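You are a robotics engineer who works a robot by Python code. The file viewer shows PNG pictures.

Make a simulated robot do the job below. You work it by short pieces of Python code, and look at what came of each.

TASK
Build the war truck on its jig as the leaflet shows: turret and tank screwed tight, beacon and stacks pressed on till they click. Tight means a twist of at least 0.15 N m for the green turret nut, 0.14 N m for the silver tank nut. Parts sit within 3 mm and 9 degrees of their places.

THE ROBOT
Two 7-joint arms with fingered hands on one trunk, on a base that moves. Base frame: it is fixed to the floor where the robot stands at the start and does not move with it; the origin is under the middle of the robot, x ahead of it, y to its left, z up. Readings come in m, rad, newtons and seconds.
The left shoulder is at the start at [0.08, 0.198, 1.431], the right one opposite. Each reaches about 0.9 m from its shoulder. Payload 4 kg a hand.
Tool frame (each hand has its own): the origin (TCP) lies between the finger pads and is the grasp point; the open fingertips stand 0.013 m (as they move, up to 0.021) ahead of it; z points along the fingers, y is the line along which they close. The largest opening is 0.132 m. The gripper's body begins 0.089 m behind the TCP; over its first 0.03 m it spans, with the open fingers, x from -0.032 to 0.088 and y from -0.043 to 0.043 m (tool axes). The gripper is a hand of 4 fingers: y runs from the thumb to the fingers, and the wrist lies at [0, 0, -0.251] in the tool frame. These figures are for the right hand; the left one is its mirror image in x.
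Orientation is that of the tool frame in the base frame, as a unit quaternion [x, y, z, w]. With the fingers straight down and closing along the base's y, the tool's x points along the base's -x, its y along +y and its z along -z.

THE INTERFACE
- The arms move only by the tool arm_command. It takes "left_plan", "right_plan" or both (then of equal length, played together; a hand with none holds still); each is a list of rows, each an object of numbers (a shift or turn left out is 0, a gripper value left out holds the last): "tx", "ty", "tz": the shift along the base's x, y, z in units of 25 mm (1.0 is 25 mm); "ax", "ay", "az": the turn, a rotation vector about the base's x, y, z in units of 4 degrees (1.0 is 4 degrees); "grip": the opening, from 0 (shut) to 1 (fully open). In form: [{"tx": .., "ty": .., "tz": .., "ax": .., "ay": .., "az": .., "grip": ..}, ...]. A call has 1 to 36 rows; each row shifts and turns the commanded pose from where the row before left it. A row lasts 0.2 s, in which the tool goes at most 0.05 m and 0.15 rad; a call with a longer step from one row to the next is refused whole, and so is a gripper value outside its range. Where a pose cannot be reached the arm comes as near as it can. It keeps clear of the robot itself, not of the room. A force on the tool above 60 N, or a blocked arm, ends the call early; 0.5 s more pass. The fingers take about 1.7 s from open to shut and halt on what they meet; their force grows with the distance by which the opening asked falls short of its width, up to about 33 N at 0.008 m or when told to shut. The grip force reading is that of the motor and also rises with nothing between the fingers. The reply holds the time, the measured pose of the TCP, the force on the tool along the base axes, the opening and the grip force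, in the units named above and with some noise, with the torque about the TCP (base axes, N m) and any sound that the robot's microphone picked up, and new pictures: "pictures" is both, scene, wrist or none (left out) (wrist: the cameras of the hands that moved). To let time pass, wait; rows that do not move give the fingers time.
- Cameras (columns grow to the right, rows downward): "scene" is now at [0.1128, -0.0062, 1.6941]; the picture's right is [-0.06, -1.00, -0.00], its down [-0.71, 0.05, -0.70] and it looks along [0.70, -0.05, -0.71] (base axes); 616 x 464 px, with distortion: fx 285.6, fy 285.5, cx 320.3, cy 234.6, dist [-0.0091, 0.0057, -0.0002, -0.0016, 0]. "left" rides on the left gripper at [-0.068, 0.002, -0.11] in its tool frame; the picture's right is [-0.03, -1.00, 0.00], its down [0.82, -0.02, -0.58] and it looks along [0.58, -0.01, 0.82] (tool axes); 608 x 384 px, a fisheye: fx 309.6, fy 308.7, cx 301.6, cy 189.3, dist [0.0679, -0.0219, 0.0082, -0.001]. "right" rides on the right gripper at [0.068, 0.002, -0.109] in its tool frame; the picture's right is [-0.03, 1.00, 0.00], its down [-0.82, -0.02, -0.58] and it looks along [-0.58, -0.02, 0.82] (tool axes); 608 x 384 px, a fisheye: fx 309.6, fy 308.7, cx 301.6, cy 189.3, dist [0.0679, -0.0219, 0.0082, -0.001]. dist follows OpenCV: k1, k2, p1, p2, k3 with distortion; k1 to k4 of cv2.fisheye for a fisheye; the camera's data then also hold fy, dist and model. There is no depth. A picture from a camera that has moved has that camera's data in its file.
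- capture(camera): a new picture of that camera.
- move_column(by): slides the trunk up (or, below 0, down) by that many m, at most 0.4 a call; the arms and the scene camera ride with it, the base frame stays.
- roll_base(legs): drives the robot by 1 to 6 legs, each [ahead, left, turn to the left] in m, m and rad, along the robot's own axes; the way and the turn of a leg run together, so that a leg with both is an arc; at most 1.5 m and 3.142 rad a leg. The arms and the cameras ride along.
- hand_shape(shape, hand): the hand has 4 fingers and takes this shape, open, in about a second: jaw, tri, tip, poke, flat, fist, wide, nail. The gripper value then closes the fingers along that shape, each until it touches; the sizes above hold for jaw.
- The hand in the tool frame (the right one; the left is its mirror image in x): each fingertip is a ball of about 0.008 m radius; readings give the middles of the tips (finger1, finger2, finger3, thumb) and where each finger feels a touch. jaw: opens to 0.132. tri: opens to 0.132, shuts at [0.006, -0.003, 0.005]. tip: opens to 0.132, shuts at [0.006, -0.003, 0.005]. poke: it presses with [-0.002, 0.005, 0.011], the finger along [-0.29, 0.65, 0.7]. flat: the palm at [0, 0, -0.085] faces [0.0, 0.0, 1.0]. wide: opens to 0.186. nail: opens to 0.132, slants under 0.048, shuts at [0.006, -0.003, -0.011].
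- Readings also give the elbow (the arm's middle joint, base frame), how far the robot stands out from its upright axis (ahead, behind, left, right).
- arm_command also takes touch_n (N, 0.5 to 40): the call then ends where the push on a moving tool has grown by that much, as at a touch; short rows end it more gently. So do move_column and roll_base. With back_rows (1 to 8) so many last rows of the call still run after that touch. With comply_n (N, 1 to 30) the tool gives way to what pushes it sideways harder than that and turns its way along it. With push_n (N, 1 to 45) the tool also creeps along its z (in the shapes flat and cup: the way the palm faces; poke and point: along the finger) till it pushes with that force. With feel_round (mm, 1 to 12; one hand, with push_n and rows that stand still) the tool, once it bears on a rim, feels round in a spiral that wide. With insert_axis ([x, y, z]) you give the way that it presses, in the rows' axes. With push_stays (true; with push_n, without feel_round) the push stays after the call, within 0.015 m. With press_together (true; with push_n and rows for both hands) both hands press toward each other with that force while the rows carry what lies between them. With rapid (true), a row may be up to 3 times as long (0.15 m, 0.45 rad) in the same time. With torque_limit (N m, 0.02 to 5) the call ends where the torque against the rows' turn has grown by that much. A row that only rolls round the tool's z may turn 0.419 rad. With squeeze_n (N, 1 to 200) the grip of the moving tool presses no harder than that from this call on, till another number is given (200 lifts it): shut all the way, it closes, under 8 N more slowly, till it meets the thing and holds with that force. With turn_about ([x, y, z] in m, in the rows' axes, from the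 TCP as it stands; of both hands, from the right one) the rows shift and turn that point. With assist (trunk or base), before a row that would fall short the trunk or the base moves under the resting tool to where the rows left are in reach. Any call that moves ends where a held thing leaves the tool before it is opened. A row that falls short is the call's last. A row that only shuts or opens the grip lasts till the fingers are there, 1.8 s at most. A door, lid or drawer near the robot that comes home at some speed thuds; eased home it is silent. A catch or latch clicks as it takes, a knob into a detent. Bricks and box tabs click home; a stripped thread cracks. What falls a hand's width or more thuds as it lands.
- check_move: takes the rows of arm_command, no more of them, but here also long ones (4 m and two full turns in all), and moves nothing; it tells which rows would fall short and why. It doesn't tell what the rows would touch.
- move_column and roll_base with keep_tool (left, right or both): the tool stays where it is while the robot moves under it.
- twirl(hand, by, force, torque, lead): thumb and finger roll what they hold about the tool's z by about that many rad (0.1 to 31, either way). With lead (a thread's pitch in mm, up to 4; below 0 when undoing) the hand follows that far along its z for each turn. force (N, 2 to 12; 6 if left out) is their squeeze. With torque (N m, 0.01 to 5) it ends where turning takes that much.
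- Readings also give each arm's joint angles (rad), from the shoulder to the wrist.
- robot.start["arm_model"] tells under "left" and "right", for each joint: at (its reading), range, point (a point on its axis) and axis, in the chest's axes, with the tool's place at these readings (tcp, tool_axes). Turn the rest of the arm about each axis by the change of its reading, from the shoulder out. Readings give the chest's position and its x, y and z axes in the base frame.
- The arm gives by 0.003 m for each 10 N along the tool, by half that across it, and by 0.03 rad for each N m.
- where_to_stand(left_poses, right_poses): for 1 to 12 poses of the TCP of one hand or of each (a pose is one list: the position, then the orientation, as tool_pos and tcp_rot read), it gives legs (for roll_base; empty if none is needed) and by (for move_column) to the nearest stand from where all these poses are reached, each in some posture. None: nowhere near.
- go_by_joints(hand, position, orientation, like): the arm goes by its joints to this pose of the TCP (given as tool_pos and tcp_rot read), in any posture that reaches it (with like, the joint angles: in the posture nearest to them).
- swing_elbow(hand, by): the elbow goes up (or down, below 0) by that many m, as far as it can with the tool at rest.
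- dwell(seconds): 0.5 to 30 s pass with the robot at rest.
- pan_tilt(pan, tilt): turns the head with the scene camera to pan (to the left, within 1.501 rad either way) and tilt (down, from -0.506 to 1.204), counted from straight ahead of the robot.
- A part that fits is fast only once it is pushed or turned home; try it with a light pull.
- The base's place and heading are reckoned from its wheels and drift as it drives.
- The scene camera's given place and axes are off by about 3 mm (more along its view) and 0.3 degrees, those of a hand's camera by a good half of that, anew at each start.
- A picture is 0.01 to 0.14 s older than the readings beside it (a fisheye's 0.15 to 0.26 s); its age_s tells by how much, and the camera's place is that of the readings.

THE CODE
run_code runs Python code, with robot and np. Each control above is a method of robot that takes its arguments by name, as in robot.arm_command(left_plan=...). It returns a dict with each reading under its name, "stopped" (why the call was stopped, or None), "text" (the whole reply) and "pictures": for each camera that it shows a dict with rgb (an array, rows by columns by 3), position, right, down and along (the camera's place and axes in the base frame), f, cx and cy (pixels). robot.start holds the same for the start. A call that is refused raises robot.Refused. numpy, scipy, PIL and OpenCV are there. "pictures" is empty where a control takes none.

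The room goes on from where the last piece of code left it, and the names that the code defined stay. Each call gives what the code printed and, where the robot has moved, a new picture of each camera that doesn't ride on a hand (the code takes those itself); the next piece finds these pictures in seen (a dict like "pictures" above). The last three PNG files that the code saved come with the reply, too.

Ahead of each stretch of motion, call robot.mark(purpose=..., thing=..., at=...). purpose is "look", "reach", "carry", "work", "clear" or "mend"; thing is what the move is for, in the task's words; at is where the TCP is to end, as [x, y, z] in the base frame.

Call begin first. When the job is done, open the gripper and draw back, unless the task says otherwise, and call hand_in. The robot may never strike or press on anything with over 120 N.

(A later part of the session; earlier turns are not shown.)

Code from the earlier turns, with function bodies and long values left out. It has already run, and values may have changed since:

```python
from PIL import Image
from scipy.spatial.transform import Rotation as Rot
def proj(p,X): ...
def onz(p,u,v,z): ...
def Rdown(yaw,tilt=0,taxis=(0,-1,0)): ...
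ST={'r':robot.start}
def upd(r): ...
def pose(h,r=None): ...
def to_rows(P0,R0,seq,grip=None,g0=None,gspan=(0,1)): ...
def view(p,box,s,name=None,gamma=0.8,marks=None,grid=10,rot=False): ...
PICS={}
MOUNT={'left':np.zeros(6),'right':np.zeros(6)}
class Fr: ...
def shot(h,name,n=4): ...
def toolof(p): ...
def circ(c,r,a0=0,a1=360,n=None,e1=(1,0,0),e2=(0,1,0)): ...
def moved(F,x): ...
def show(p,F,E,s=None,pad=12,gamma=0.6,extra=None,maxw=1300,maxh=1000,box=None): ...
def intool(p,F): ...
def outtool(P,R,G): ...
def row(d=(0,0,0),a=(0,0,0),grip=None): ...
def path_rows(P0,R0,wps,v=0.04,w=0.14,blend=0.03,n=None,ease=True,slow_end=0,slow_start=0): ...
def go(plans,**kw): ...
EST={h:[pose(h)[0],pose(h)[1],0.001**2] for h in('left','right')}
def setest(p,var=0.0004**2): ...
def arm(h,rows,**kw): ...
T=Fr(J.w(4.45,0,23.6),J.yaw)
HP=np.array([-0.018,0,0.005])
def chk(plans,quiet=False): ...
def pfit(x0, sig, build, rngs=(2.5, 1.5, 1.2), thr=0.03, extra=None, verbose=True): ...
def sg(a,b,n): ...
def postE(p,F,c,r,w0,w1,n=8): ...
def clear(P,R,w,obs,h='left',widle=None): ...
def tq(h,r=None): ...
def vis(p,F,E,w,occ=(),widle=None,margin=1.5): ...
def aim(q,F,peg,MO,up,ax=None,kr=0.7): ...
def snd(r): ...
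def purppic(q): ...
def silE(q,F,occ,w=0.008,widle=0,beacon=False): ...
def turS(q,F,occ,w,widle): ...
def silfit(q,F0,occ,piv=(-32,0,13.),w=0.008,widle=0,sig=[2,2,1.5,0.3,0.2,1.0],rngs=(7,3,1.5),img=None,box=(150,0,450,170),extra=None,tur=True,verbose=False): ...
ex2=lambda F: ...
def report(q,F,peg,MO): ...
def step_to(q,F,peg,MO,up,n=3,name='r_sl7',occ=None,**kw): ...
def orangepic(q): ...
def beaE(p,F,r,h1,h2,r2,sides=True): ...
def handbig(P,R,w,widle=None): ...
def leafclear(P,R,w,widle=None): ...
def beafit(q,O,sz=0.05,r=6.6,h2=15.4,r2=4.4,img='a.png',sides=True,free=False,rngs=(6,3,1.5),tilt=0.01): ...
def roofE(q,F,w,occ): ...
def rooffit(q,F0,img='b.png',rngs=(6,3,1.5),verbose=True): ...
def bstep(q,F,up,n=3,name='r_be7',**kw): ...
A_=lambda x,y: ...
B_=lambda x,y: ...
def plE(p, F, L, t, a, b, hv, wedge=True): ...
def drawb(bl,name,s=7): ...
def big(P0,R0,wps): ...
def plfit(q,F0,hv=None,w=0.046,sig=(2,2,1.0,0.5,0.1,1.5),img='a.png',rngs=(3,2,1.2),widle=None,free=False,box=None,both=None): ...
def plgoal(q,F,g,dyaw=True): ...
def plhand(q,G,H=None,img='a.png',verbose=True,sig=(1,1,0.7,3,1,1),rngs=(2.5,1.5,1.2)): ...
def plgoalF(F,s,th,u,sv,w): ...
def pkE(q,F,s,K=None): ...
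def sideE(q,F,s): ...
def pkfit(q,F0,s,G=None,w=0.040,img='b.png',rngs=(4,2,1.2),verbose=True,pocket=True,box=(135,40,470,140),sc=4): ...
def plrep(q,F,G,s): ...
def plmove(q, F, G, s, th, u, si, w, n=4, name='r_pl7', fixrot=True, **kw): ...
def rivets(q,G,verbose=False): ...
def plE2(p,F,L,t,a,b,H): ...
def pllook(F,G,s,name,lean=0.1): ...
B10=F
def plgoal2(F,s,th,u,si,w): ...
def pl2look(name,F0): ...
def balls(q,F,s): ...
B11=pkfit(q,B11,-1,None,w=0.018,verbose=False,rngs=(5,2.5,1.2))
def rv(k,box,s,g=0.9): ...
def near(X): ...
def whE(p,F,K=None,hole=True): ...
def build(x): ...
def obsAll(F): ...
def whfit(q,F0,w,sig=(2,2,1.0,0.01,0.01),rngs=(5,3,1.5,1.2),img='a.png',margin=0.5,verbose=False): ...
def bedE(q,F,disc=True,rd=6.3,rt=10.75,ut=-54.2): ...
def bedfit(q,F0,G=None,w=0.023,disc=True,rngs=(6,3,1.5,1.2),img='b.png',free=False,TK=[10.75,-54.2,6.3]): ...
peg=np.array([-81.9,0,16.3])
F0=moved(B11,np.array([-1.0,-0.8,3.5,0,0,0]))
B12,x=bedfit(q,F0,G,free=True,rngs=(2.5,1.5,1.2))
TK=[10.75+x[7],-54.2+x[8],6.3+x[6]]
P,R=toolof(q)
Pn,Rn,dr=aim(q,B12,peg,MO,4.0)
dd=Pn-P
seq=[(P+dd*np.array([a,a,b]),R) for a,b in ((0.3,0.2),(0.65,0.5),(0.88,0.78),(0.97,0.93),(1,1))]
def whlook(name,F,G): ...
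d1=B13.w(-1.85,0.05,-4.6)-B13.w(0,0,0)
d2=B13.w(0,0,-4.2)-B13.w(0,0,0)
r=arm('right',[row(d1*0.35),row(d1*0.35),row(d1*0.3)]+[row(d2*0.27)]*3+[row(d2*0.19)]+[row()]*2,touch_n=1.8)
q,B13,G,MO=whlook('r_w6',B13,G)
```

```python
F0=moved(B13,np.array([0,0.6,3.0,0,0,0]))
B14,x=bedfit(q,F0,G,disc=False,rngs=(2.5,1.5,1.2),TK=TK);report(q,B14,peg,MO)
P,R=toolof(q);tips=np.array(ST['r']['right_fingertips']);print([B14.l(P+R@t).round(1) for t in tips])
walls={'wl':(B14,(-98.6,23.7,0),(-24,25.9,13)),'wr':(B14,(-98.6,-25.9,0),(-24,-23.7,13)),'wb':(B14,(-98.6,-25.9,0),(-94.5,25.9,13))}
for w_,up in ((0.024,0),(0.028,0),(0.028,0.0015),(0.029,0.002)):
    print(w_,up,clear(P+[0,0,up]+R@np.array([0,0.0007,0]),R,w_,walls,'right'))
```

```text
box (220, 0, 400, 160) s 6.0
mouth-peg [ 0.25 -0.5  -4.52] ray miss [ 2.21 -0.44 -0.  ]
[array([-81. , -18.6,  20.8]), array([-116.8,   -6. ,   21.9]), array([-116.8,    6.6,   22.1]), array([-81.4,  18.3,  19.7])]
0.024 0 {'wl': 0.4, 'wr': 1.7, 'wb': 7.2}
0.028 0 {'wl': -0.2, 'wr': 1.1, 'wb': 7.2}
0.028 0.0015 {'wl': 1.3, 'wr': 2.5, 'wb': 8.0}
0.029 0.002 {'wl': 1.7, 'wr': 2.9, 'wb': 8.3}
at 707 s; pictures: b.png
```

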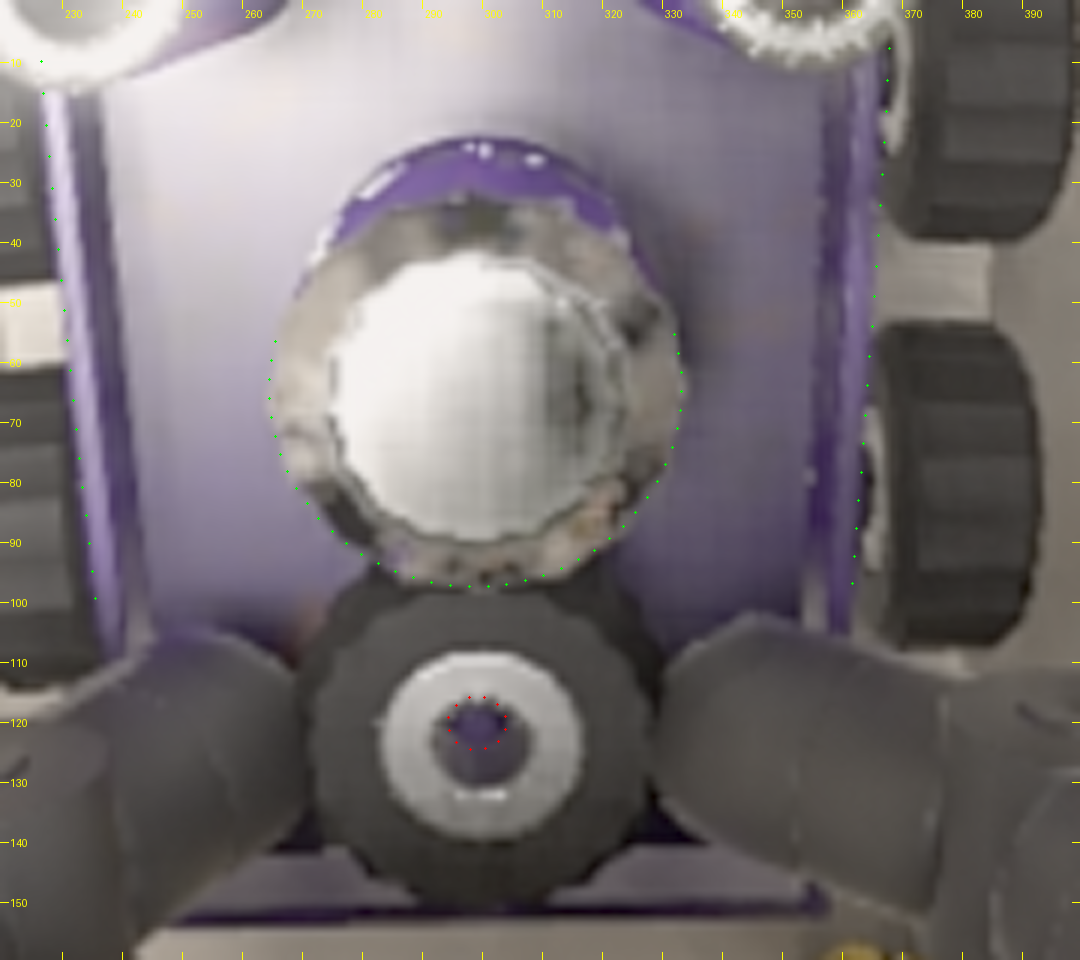

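```python
robot.mark(purpose='clear',thing='spare wheel',at=list(map(float,P+[0,0,0.012])))
r=arm('right',[row([0,0,0.0012]),row(grip=0.029/0.132),row(),row([0,0.0005,0.003]),row([0,0.001,0.005]),row([0,0.0005,0.002]),row(),row()]);print(r['stopped'],tq('right'),snd(r),r.get('right_touch'),r['right_gripper_width'])
q=shot('right','r_w7',14)
B15,x=bedfit(q,B14,None,w=0.029,disc=False,rngs=(4,2,1.2),TK=TK)
Wk=Fr(B15.w(-81.9,0,15.2),R=B15.R);Wk,Gk=whfit(q,Wk,0.029,sig=(1,1,3,2,2),rngs=(4,2,1.2));print('wheel top in B',B15.l(Wk.O),(B15.R.T@Wk.R[:,2]).round(3))
```

```text
None (0.033, array([-0.17, -0.14,  0.07])) [] None 0.0286
box (220, 0, 400, 160) s 6.0
box (248, 47, 354, 155) s 8.0
wheel top centre in tool [20.2   1.98 19.35] axis [ 0.01   0.003 -1.   ] base [ 0.6162 -0.0427  0.8715]
wheel top in B [-81.5249   0.085   18.002 ] [0.037 0.03  0.999]
at 709 s; pictures: scene, b.png, a.png
```

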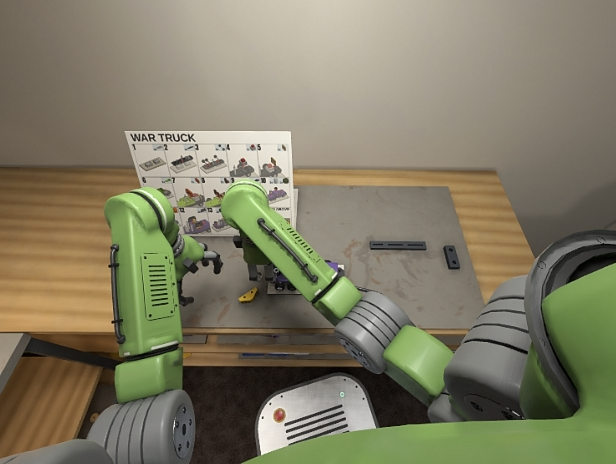

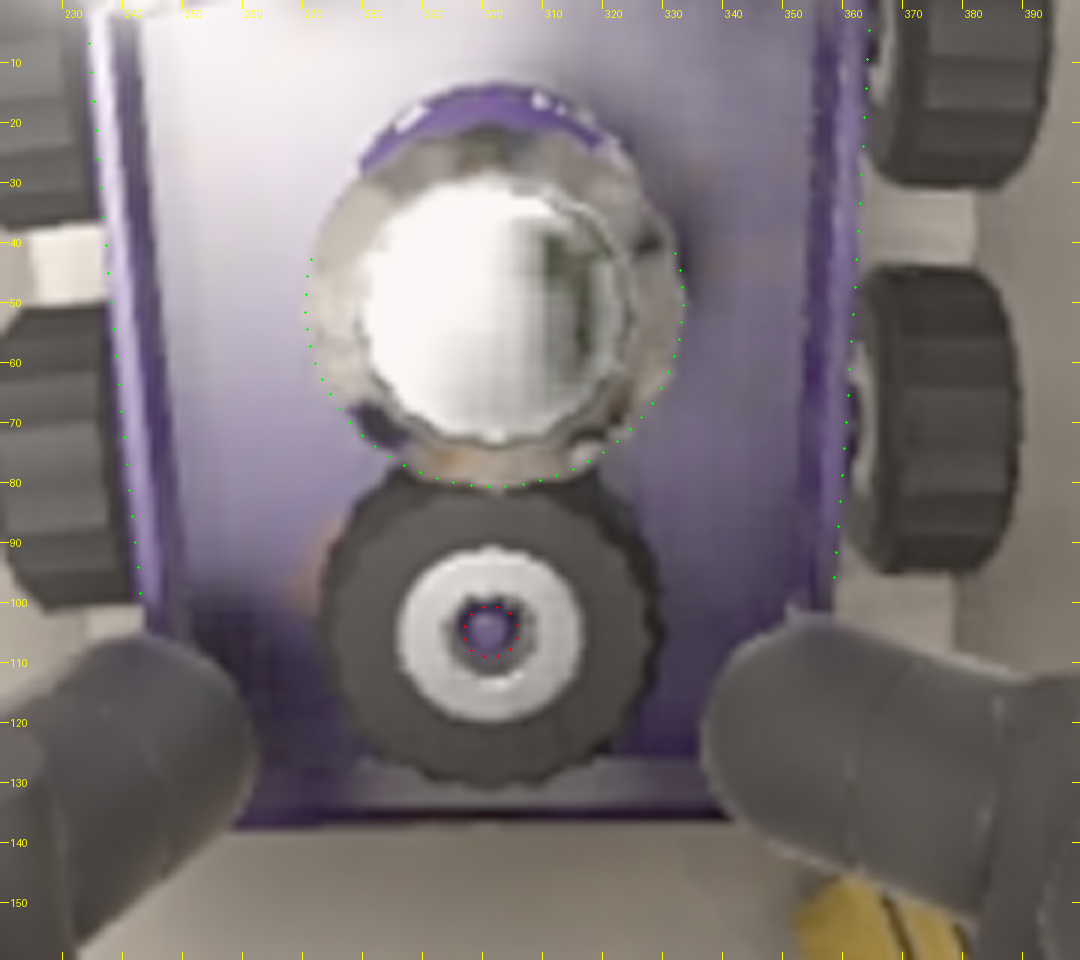

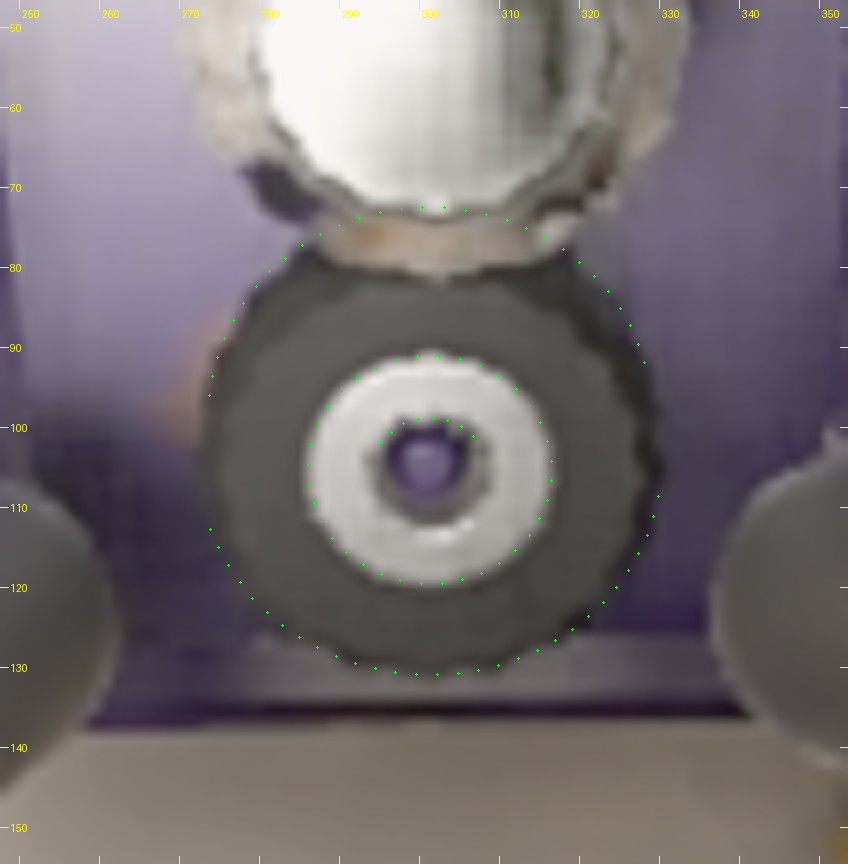

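```python
def pegE(p,F,rd,hd,hp,rp,hf,up=-81.9):
    c=F.l(p['position']);a=np.degrees(np.arctan2(c[1],c[0]-up))
    return np.vstack([circ((up,0,hd),rd,a-60,a+60,n=14),circ((up,0,hf),rd,a-60,a+60,n=14),circ((up,0,hp),rp-0.8,n=10),postE(p,F,(up,0),rp,hd+1,hp-1.5,6),circ((up,0,hd),rp,a-70,a+70,n=6)])
ims=[]
FF={}
for k,F0,s_ in [('r_pm9',B11,-1),('r_pm15',B11,-1),('r_pl15',B10,1),('r_pl16',B10,1)]:
    p=PICS[k];FF[k]=pkfit(p,F0,s_,None,img=None,verbose=False,pocket=False,rngs=(6,3,1.2))
    F=FF[k];u,v=proj(p,F.w(-81.9,0,10))[0].round().astype(int);box=(u-25,max(0,v-20),u+25,max(0,v-20)+40)
    ims.append(view(p,box,14,None,0.6,marks=[(F.w(np.array([[-81.9,0,w] for w in (4,8,12,16)])),(255,0,0)),(F.w(circ((-81.9,0,4),6.3,n=40)[:,:3]),(0,255,0),1)]))
W=Image.new('RGB',(1400,1120))
for i,im in enumerate(ims): W.paste(im,((i%2)*700,(i//2)*560))
W.save('a.png')
```

```text
at 709 s; pictures: a.png
```

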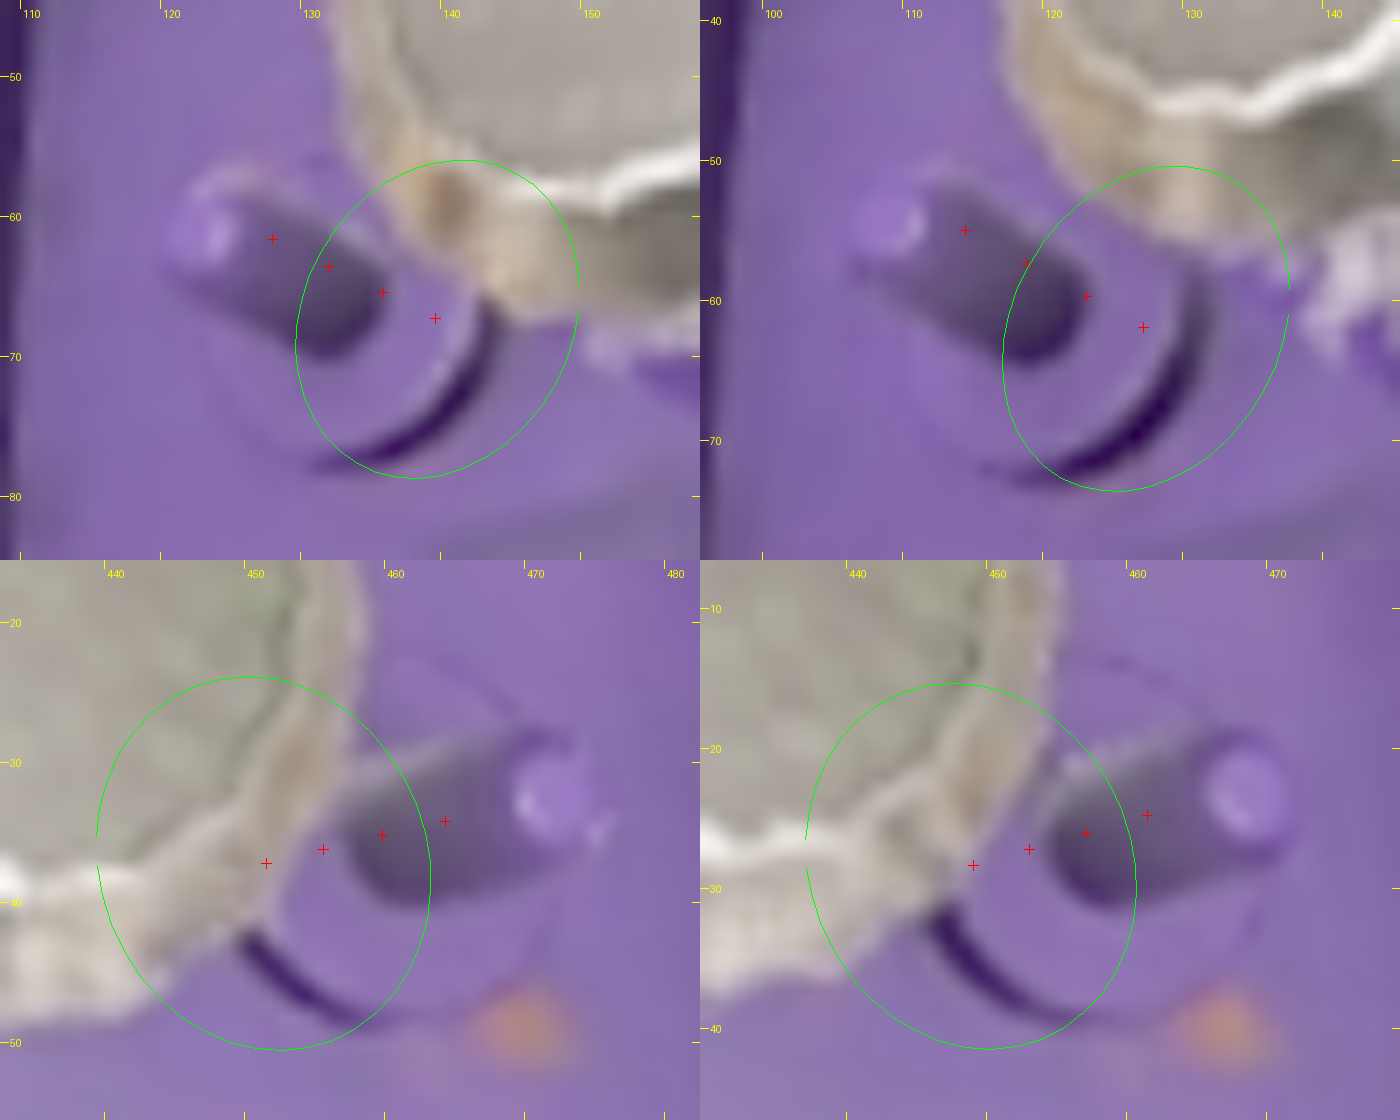

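```python
X=np.array([0.565,0.035,0.822]);ims=[]
ks=['l_t12','l_d4','r_pm15','r_sk8','l_b2','r_w7']
for k in ks:
    p=PICS[k];u,v=proj(p,np.array([X]))[0].round().astype(int);box=(max(0,u-50),max(0,v-50),max(0,u-50)+100,max(0,v-50)+100)
    ims.append(view(p,box,5,None,0.7))
W=Image.new('RGB',(1500,1000))
for i,im in enumerate(ims): W.paste(im,((i%3)*500,(i//3)*500))
W.save('a.png')
lq=shot('left','l_rm0',12);view(lq,(0,0,608,384),2,'b.png',0.7,grid=50,marks=[(np.array([X]),(255,0,0))])
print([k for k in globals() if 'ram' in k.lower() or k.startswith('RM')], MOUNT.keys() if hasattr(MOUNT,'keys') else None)
print(HP if 'HP' in globals() else None, globals().get('HL'))
```

```text
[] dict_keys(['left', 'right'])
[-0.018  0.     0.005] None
at 709 s; pictures: a.png, b.png
```

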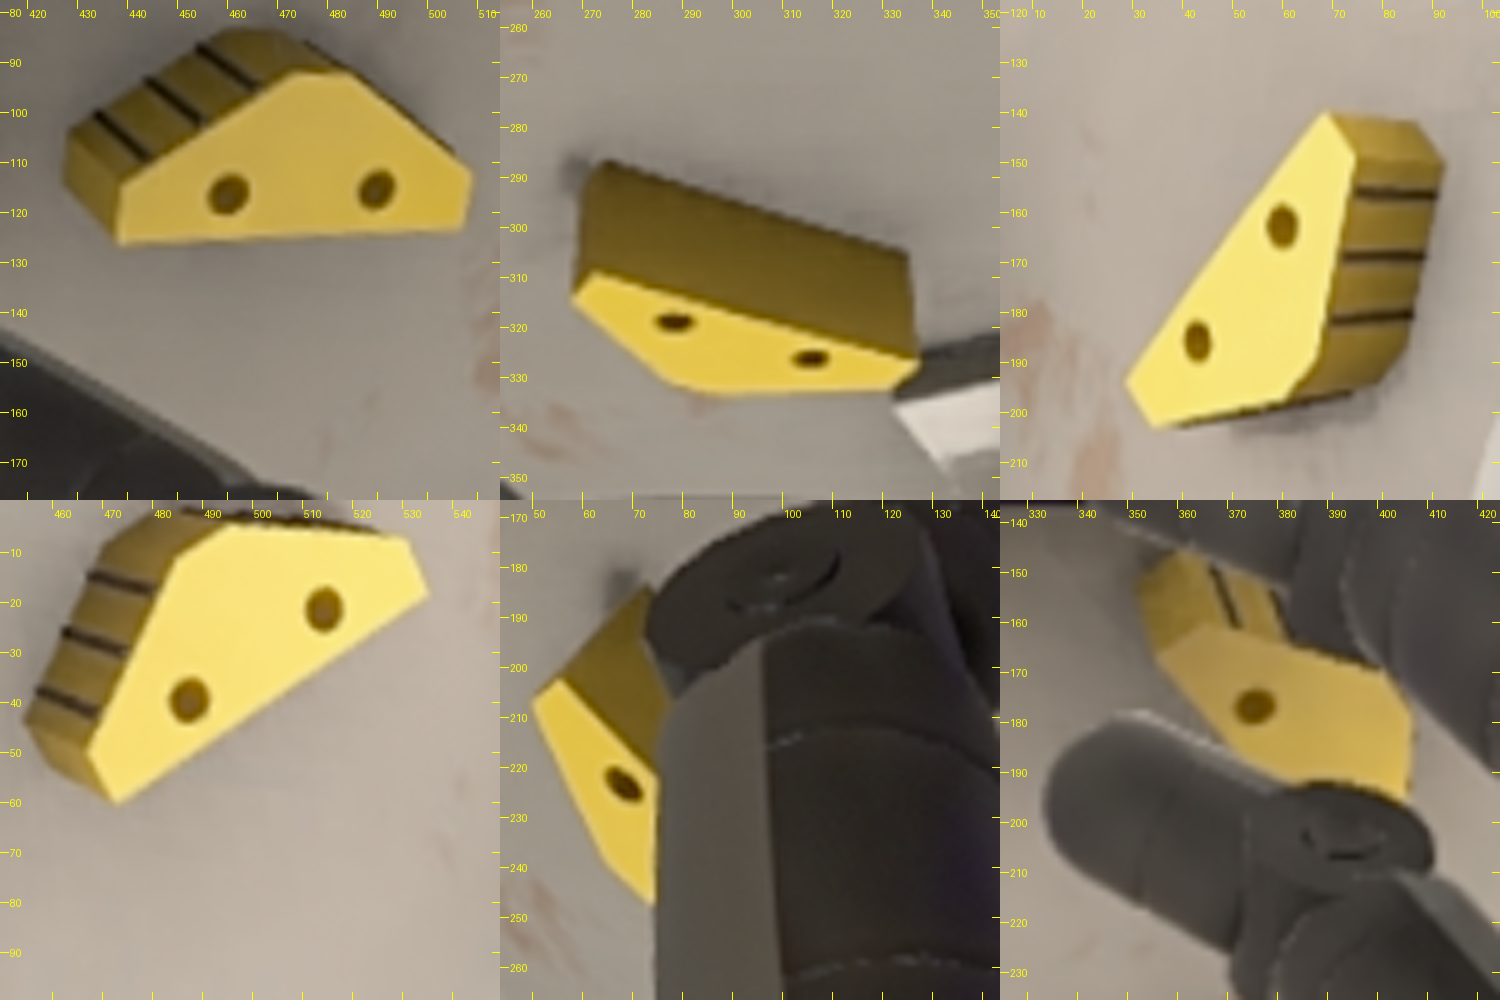

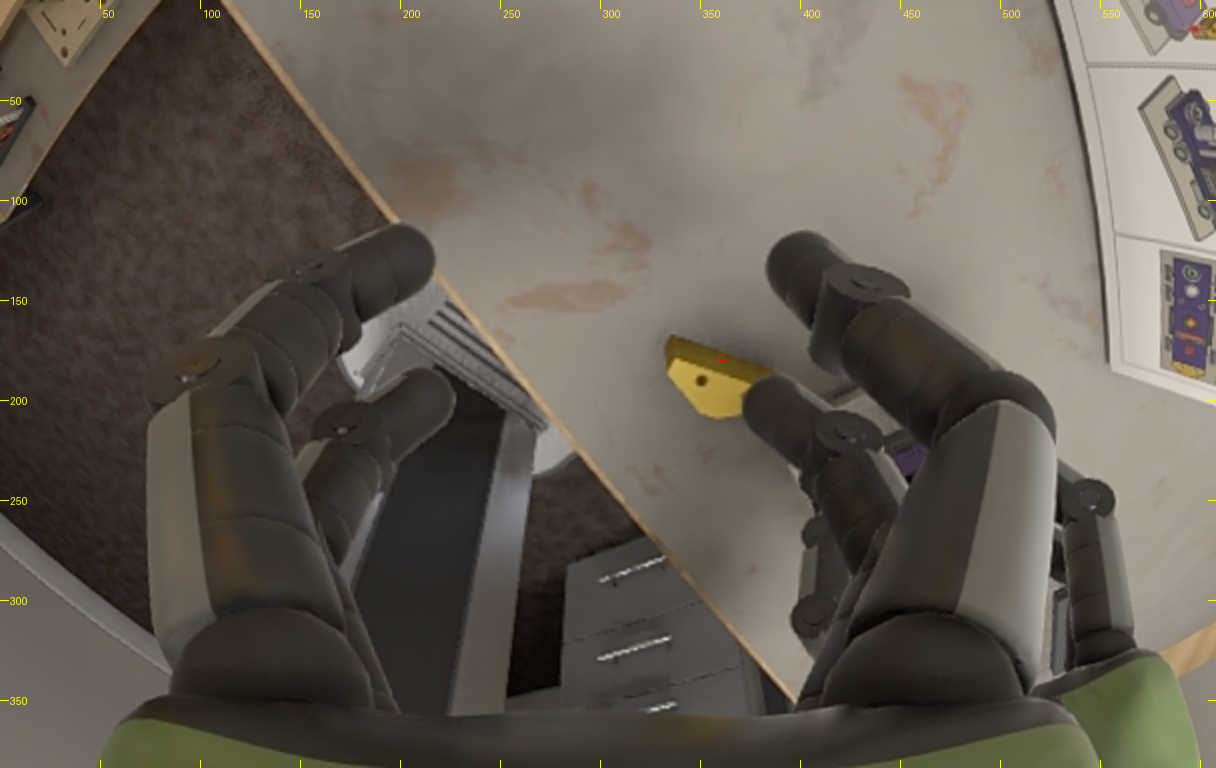

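```python
RK=np.array([25.5,6,1.5,15,4.5,11.05,2.9,18.])  # hw, rear, end front u, nose u, nose hw, hole v, hole r, H
def rmE(p,F,K=None,holes=True,bottom=True):
    hw,rr,ef,nu,nw,hv,hr,H=RK if K is None else K;c=F.l(p['position'])
    V=np.array([(-rr,-hw),(ef,-hw),(nu,-nw),(nu,nw),(ef,hw),(-rr,hw)]);V0=np.array([(-6,-25.5),(1.5,-25.5),(15,-4.5),(15,4.5),(1.5,25.5),(-6,25.5)]);E=[]
    for i in range(6):
        a,b=V[i],V[(i+1)%6];a0,b0=V0[i],V0[(i+1)%6];L=np.linalg.norm(b0-a0);t=(b0-a0)/L;n=np.array([t[1],-t[0]]);m=max(4,int(L/1.5))
        E.append(sg((*(a+t*0.7),0),(*(b-t*0.7),0),m))
        if bottom and n@(c[:2]-a0)>25: E.append(sg((*(a+t*0.7),-H),(*(b-t*0.7),-H),m))
    if holes: E+=[circ((0,s_*hv,0),hr,n=16) for s_ in(1,-1)]
    return np.vstack(E)
hp={'l_t12':((458,116.2),(487.7,115.3)),'l_d4':((286.5,318.7),(313.7,326.2)),'r_pm15':((60,162.7),(43,185.6)),'r_sk8':((485.4,39.3),(512.3,21.3))}
Fs0=[];ks=list(hp)
for k in ks:
    a,b=[np.array(onz(PICS[k],*uv,0.8308)).ravel() for uv in hp[k]];v=(b-a)/np.linalg.norm(b-a);u=np.array([v[1],-v[0],0])
    if u@np.array([np.cos(np.radians(-139)),np.sin(np.radians(-139)),0])<0: u=-u
    Fs0.append(Fr((a+b)/2,R=np.c_[u,np.cross([0,0,1],u),[0,0,1]]));print(k,Fs0[-1].O,Fs0[-1].yaw,np.linalg.norm(b-a))
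def build(x): return [(PICS[k],moved(F,np.r_[x[8+4*i:11+4*i],0,0,x[11+4*i]]),rmE(PICS[k],F,x[:8])) for i,(k,F) in enumerate(zip(ks,Fs0))]
x=pfit(np.r_[RK,np.zeros(16)],[1,1,1,2,1.5,0.3,0.5,2]+[1,1,1,1.5]*4,build,rngs=(3.5,2,1.2),thr=0.03)
ims=[show(p,F,E,s=6,pad=6).resize((600,500)) for p,F,E in build(x)]
W=Image.new('RGB',(1200,1000))
for i,im in enumerate(ims): W.paste(im,((i%2)*600,(i//2)*500))
W.save('a.png');print([(F.O,F.yaw) for p,F,E in build(x)])
```

```text
l_t12 [0.5559 0.0261 0.8308] -137.62527579569095 0.021991416060884752
l_d4 [0.559  0.0261 0.8308] -140.0153037313998 0.02233770696112967
r_pm15 [0.5606 0.0298 0.8308] -139.7044816082387 0.022018400089783244
r_sk8 [0.5615 0.0281 0.8308] -139.94935076006334 0.02200022380524206
x [26.14  6.09  1.96 16.01  4.15 11.06  2.76 19.78 -0.27 -1.65 -0.01  0.14 -1.88  0.57  0.97  0.33  0.01 -0.25 -0.24 -0.   -0.76 -1.07  0.33  0.11] 
sd [0.09 0.08 0.12 0.1  0.18 0.07 0.04 0.11 0.23 0.32 0.53 0.23 0.57 0.31 0.38 0.31 0.31 0.36 0.5  0.24 0.26 0.25 0.55 0.21] ['141/141 med 0.07', '153/153 med 0.08', '141/141 med 0.06', '141/141 med 0.07']
box (420, 76, 514, 132) s 6.0
box (262, 280, 342, 339) s 6.0
box (23, 135, 98, 208) s 6.0
box (448, 0, 540, 65) s 6.0
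[(array([0.5549, 0.0275, 0.8308]), np.float64(-137.4862807297746)), (array([0.5608, 0.0269, 0.8318]), np.float64(-139.68519703983813)), (array([0.5604, 0.03  , 0.8306]), np.float64(-139.70575489407364)), (array([0.5614, 0.0294, 0.8311]), np.float64(-139.8415622962482))]
at 709 s; pictures: a.png
```

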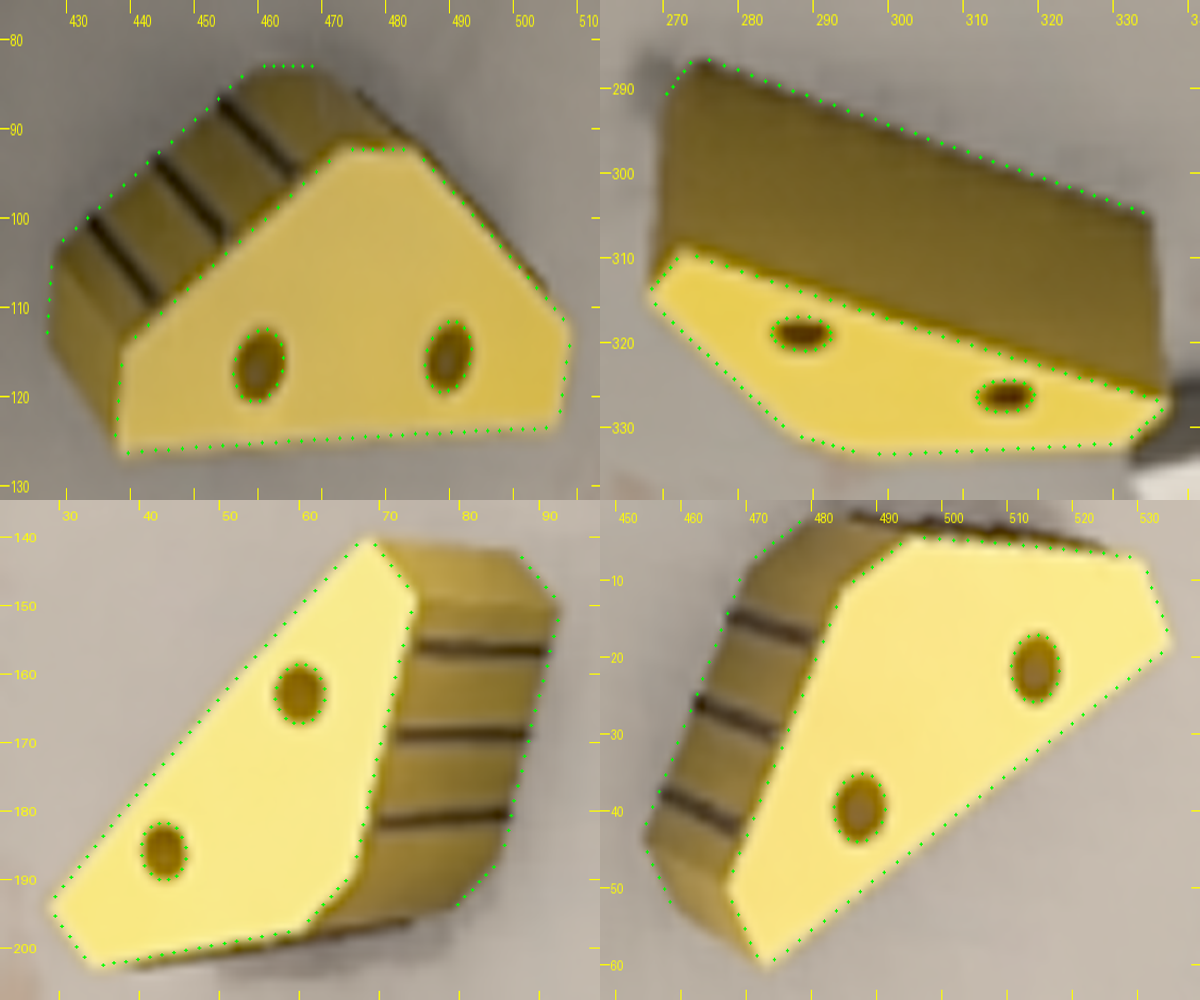

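```python
RK=x[:8].copy();RK[7]=19.7
ya=np.radians(-139.7);RM0=Fr(np.array([0.5608,0.0290,0.8325]),R=Rot.from_euler('z',ya).as_matrix())
setest(q);Pr,Rr,_=EST['right'];setest(lq);Pl,Rl,_=EST['left']
Ppark=np.array([0.678,-0.385,0.925]);Rpark=Rdown(108)
wr=[(Pr+[0.004,0.004,0.035],Rr),(np.array([0.675,-0.05,0.955]),Rdown(94)),(np.array([0.69,-0.24,0.95]),Rdown(102)),(Ppark,Rpark)]
sr=path_rows(Pr,Rr,wr,v=0.04,blend=0.03,slow_start=0.025)
Rg=Rdown(40.3);PL_=np.array([-0.018,0.0005,0.005]);Pg=RM0.w(-1.2,0,-7)-Rg@PL_;Ppre=Pg+[0,0,0.022];print(Pg)
sl=path_rows(Pl,Rl,[(Ppre+[0,0.006,0.03],Rg),(Ppre,Rg)],v=0.022,blend=0.03,slow_end=0.03)
print(len(sr),len(sl))
ob=obsAll(B15);ob['jig']=(T,(-112,-43,-34),(101,48,-27));ob['spare']=(B15,'cw',(-81.9,0),12.7,(7,18))
print([min(clear(Pp,Rp,0.04,ob,'right').items(),key=lambda a:a[1]) for Pp,Rp in sr])
print([min(clear(Pp,Rp,0.062,ob,'left').items(),key=lambda a:a[1]) for Pp,Rp in sl+[(Pg,Rg)]])
rr=to_rows(Pr,Rr,sr,0.07/0.132,gspan=(0.55,1));rl=to_rows(Pl,Rl,sl,0.060/0.132)
n=max(len(rr),len(rl)+4);rl=[row(grip=0.060/0.132)]*(n-len(rl))+rl+[row()]*2;rr=rr+[row()]*(len(rl)-len(rr))
print(len(rl),chk({'left':rl,'right':rr}))
```

```text
[0.5483 0.0178 0.8305]
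13 9
[('bed', 13.8), ('tank', 26.8), ('tank2', 36.3), ('stack+1', 39.8), ('beacon', 29.6), ('beacon', 28.1), ('beacon', 46.2), ('hood', 61.8), ('hood', 71.6), ('nose', 87.2), ('nose', 111.9), ('nose', 140.2), ('nose', 149.4)]
[('bed', 116.2), ('bed', 95.7), ('bed', 75.8), ('bed', 56.9), ('bed', 40.0), ('bed', 27.3), ('bed', 20.0), ('wh-71-1', 13.6), ('wh-71-1', 12.1), ('jig', 4.3)]
15 every row is in reach
at 709 s; pictures: scene
```

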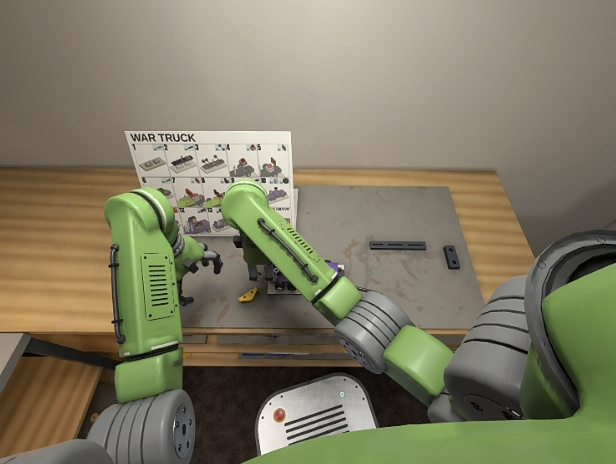

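```python
robot.mark(purpose='reach',thing='ram',at=list(map(float,Pg)))
r=upd(robot.hand_shape(shape='jaw',hand='left'));print(r['stopped'],r['left_gripper_width'])
rl=[dict(x_,grip=0.059/0.132) if 'grip' in x_ else x_ for x_ in rl]
r=go({'left':rl,'right':rr});print(r['stopped'],tq('left'),tq('right'),snd(r),r['left_gripper_width'])
def rmfit(q,F0,w,sig=(2,2,1.0,0.01,0.01,1.5),rngs=(6,3,1.5,1.2),img='a.png',verbose=False,occ=()):
    E=vis(q,F0,rmE(q,F0),w,occ,margin=0.7)
    x=pfit(np.zeros(6),list(sig),lambda x:[(q,moved(F0,x),E)],rngs=rngs,thr=0.03,verbose=verbose);F=moved(F0,x)
    if img: show(q,F,E,s=6,pad=25).save(img)
    G=intool(q,F);print('ram pinch pt in tool',(G.w(-1.2,0,-6)*1000).round(2),'u',G.R[:,0].round(3),'w',G.R[:,2].round(3),'base',F.O,round(F.yaw,1))
    return F,G
lq=shot('left','l_rm1',12);RM1,GR=rmfit(lq,RM0,0.059,verbose=True);view(lq,(0,0,608,384),2,'b.png',0.7,grid=50)
rq=shot('right','r_pk1',12);view(rq,(0,0,608,384),2,'c.png',0.7,grid=50)
```

```text
None 0.127
None (-0.023, array([ 0.  ,  0.2 , -0.09])) (0.025, array([-0.2 , -0.24, -0.02])) [] 0.0589
x [ 0.49  0.17 -0.58 -0.    0.   -0.  ] 
sd [0.12 0.06 0.27 0.01 0.01 0.14] ['148/148 med 0.18']
box (215, 68, 381, 175) s 6.0
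ram pinch pt in tool [-18.12   1.3   26.02] u [ 1.     0.002 -0.001] w [-0.001  0.004 -1.   ] base [0.5605 0.0286 0.8319] -139.7
at 714 s; pictures: scene, a.png, b.png, c.png
```

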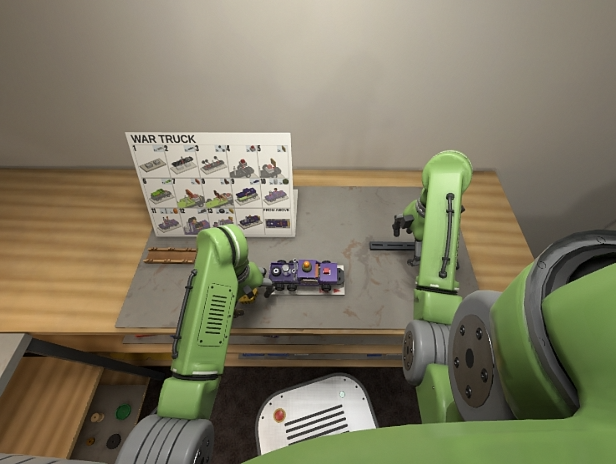

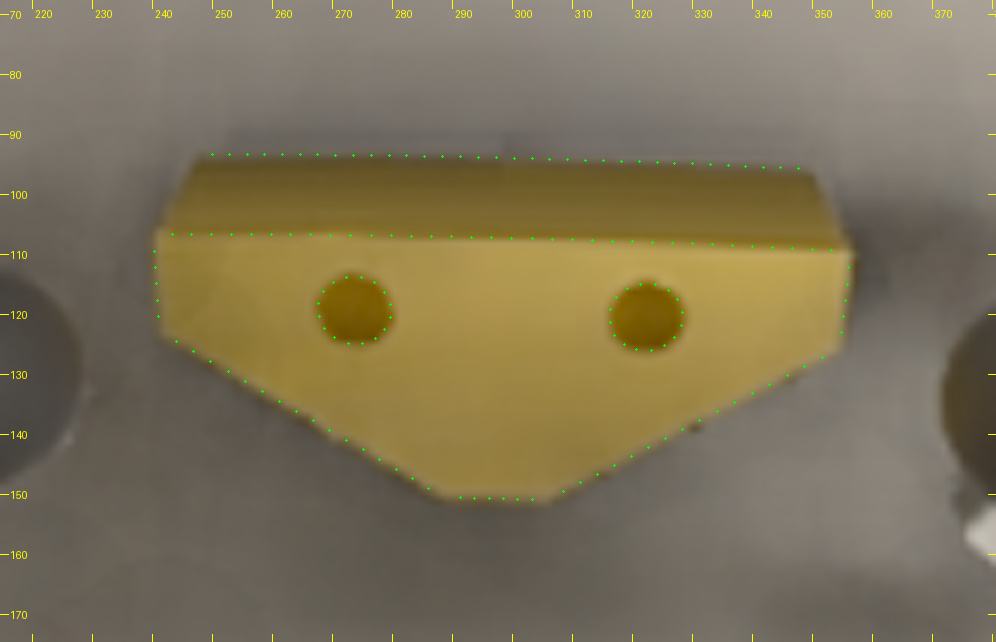

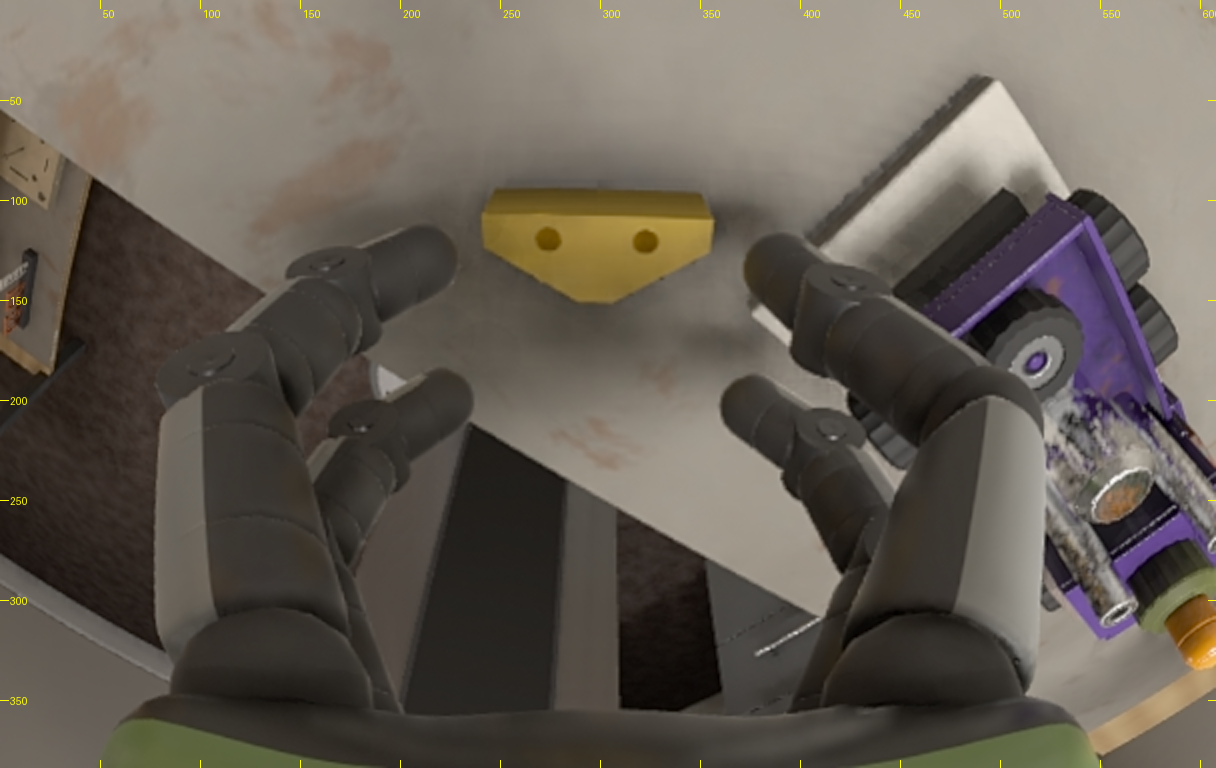

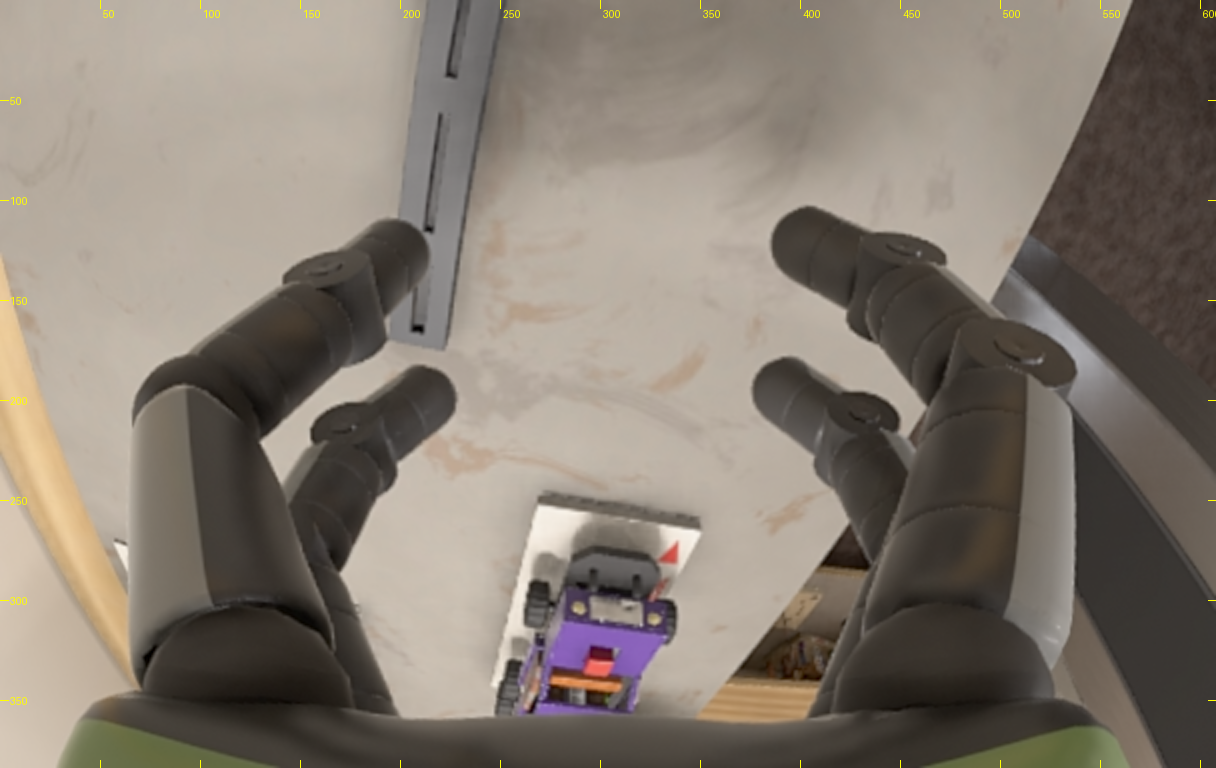

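```python
P,R=toolof(lq)
view(lq,(480,135,560,215),12,'a.png',0.55)
view(lq,(180,95,420,175),5.5,'b.png',0.6,marks=[(np.array([P+R@np.array([-0.018,y,0.005]) for y in np.linspace(-0.045,0.045,30)]),(255,0,0),1),(np.array([P+R@t for t in lq['tips'][[0,3]]]),(0,255,0))])
print(lq['tips'])
view(rq,(255,255,345,345),11,'c.png',0.6)
```

```text
[[-0.0182  0.0365  0.0052]
 [ 0.018   0.037   0.005 ]
 [ 0.0177 -0.0366  0.0049]
 [-0.0183 -0.0374  0.0053]]
at 714 s; pictures: a.png, b.png, c.png
```

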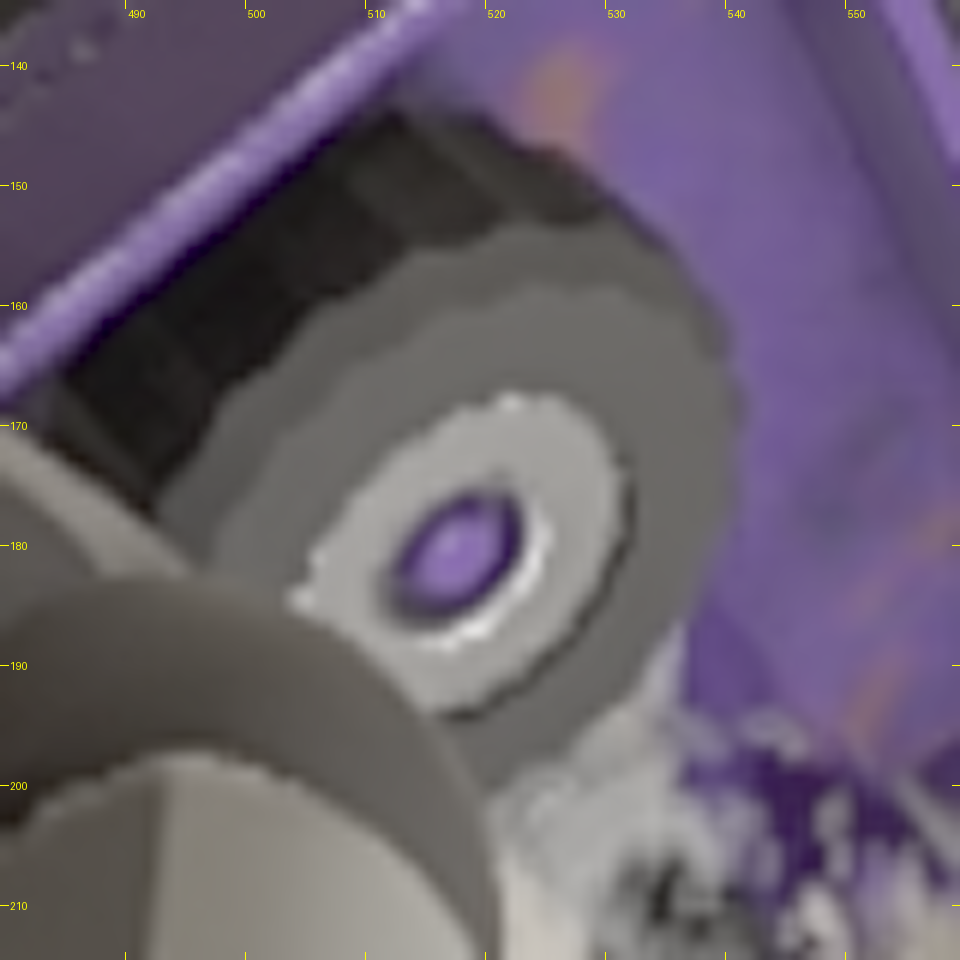

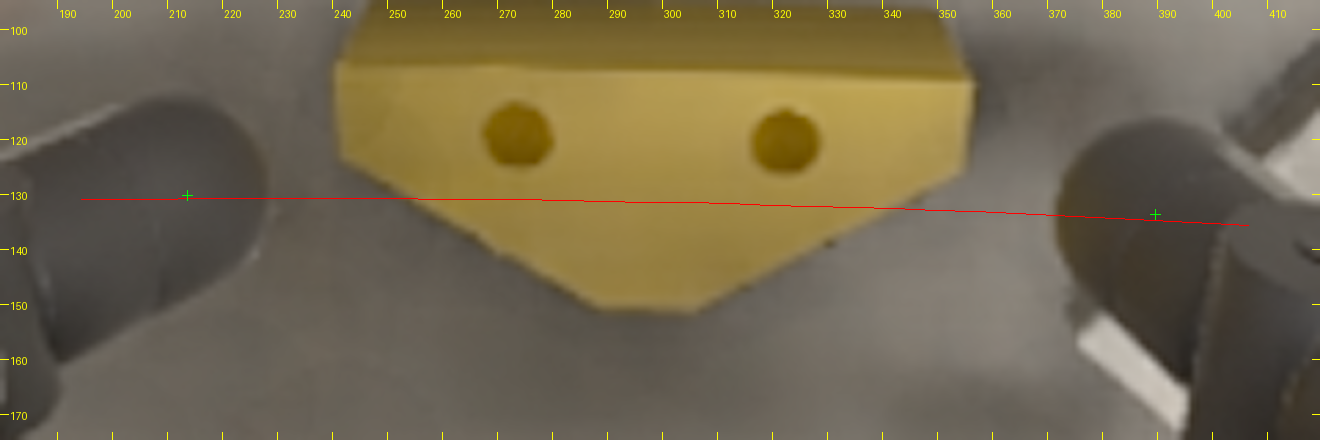

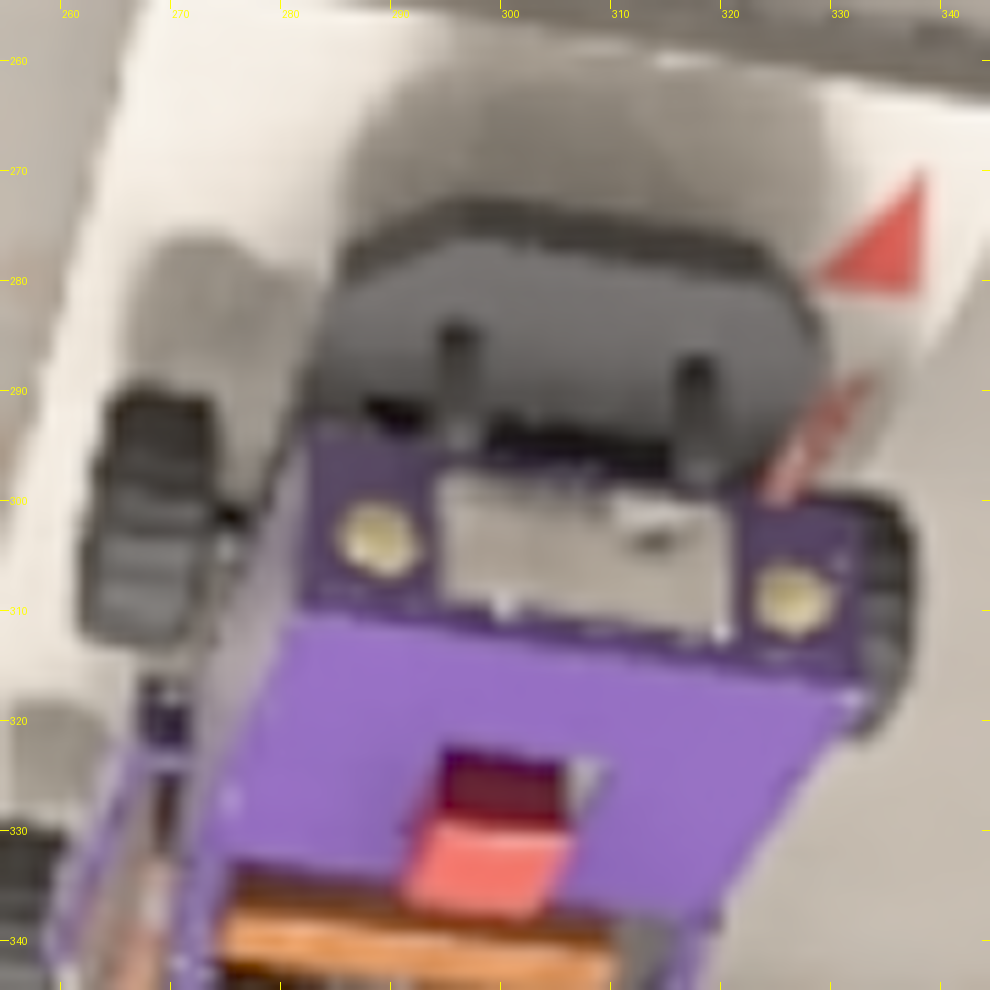

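```python
P,R=toolof(lq)
d=R@(GR.w(-1.0,0,-6)-np.array([-0.018,0.0006,0.005]));print(d*1000)
r=arm('left',[row(d*k) for k in (0.15,0.3,0.27,0.17,0.08,0.03)]+[row()]*2,touch_n=3);print(r['stopped'],tq('left'),snd(r),r.get('left_touch'))
lq=shot('left','l_rm2',12);RM2,GR=rmfit(lq,RM1,0.059)
```

```text
[ -0.5415   0.5572 -21.0177]
None (-0.011, array([-0.31, -0.19, -0.31])) [] None
box (204, 81, 388, 198) s 6.0
ram pinch pt in tool [-18.64   1.63   4.73] u [ 1.     0.002 -0.   ] w [-0.     0.001 -1.   ] base [0.561  0.028  0.8318] -139.7
at 716 s; pictures: scene, a.png
```

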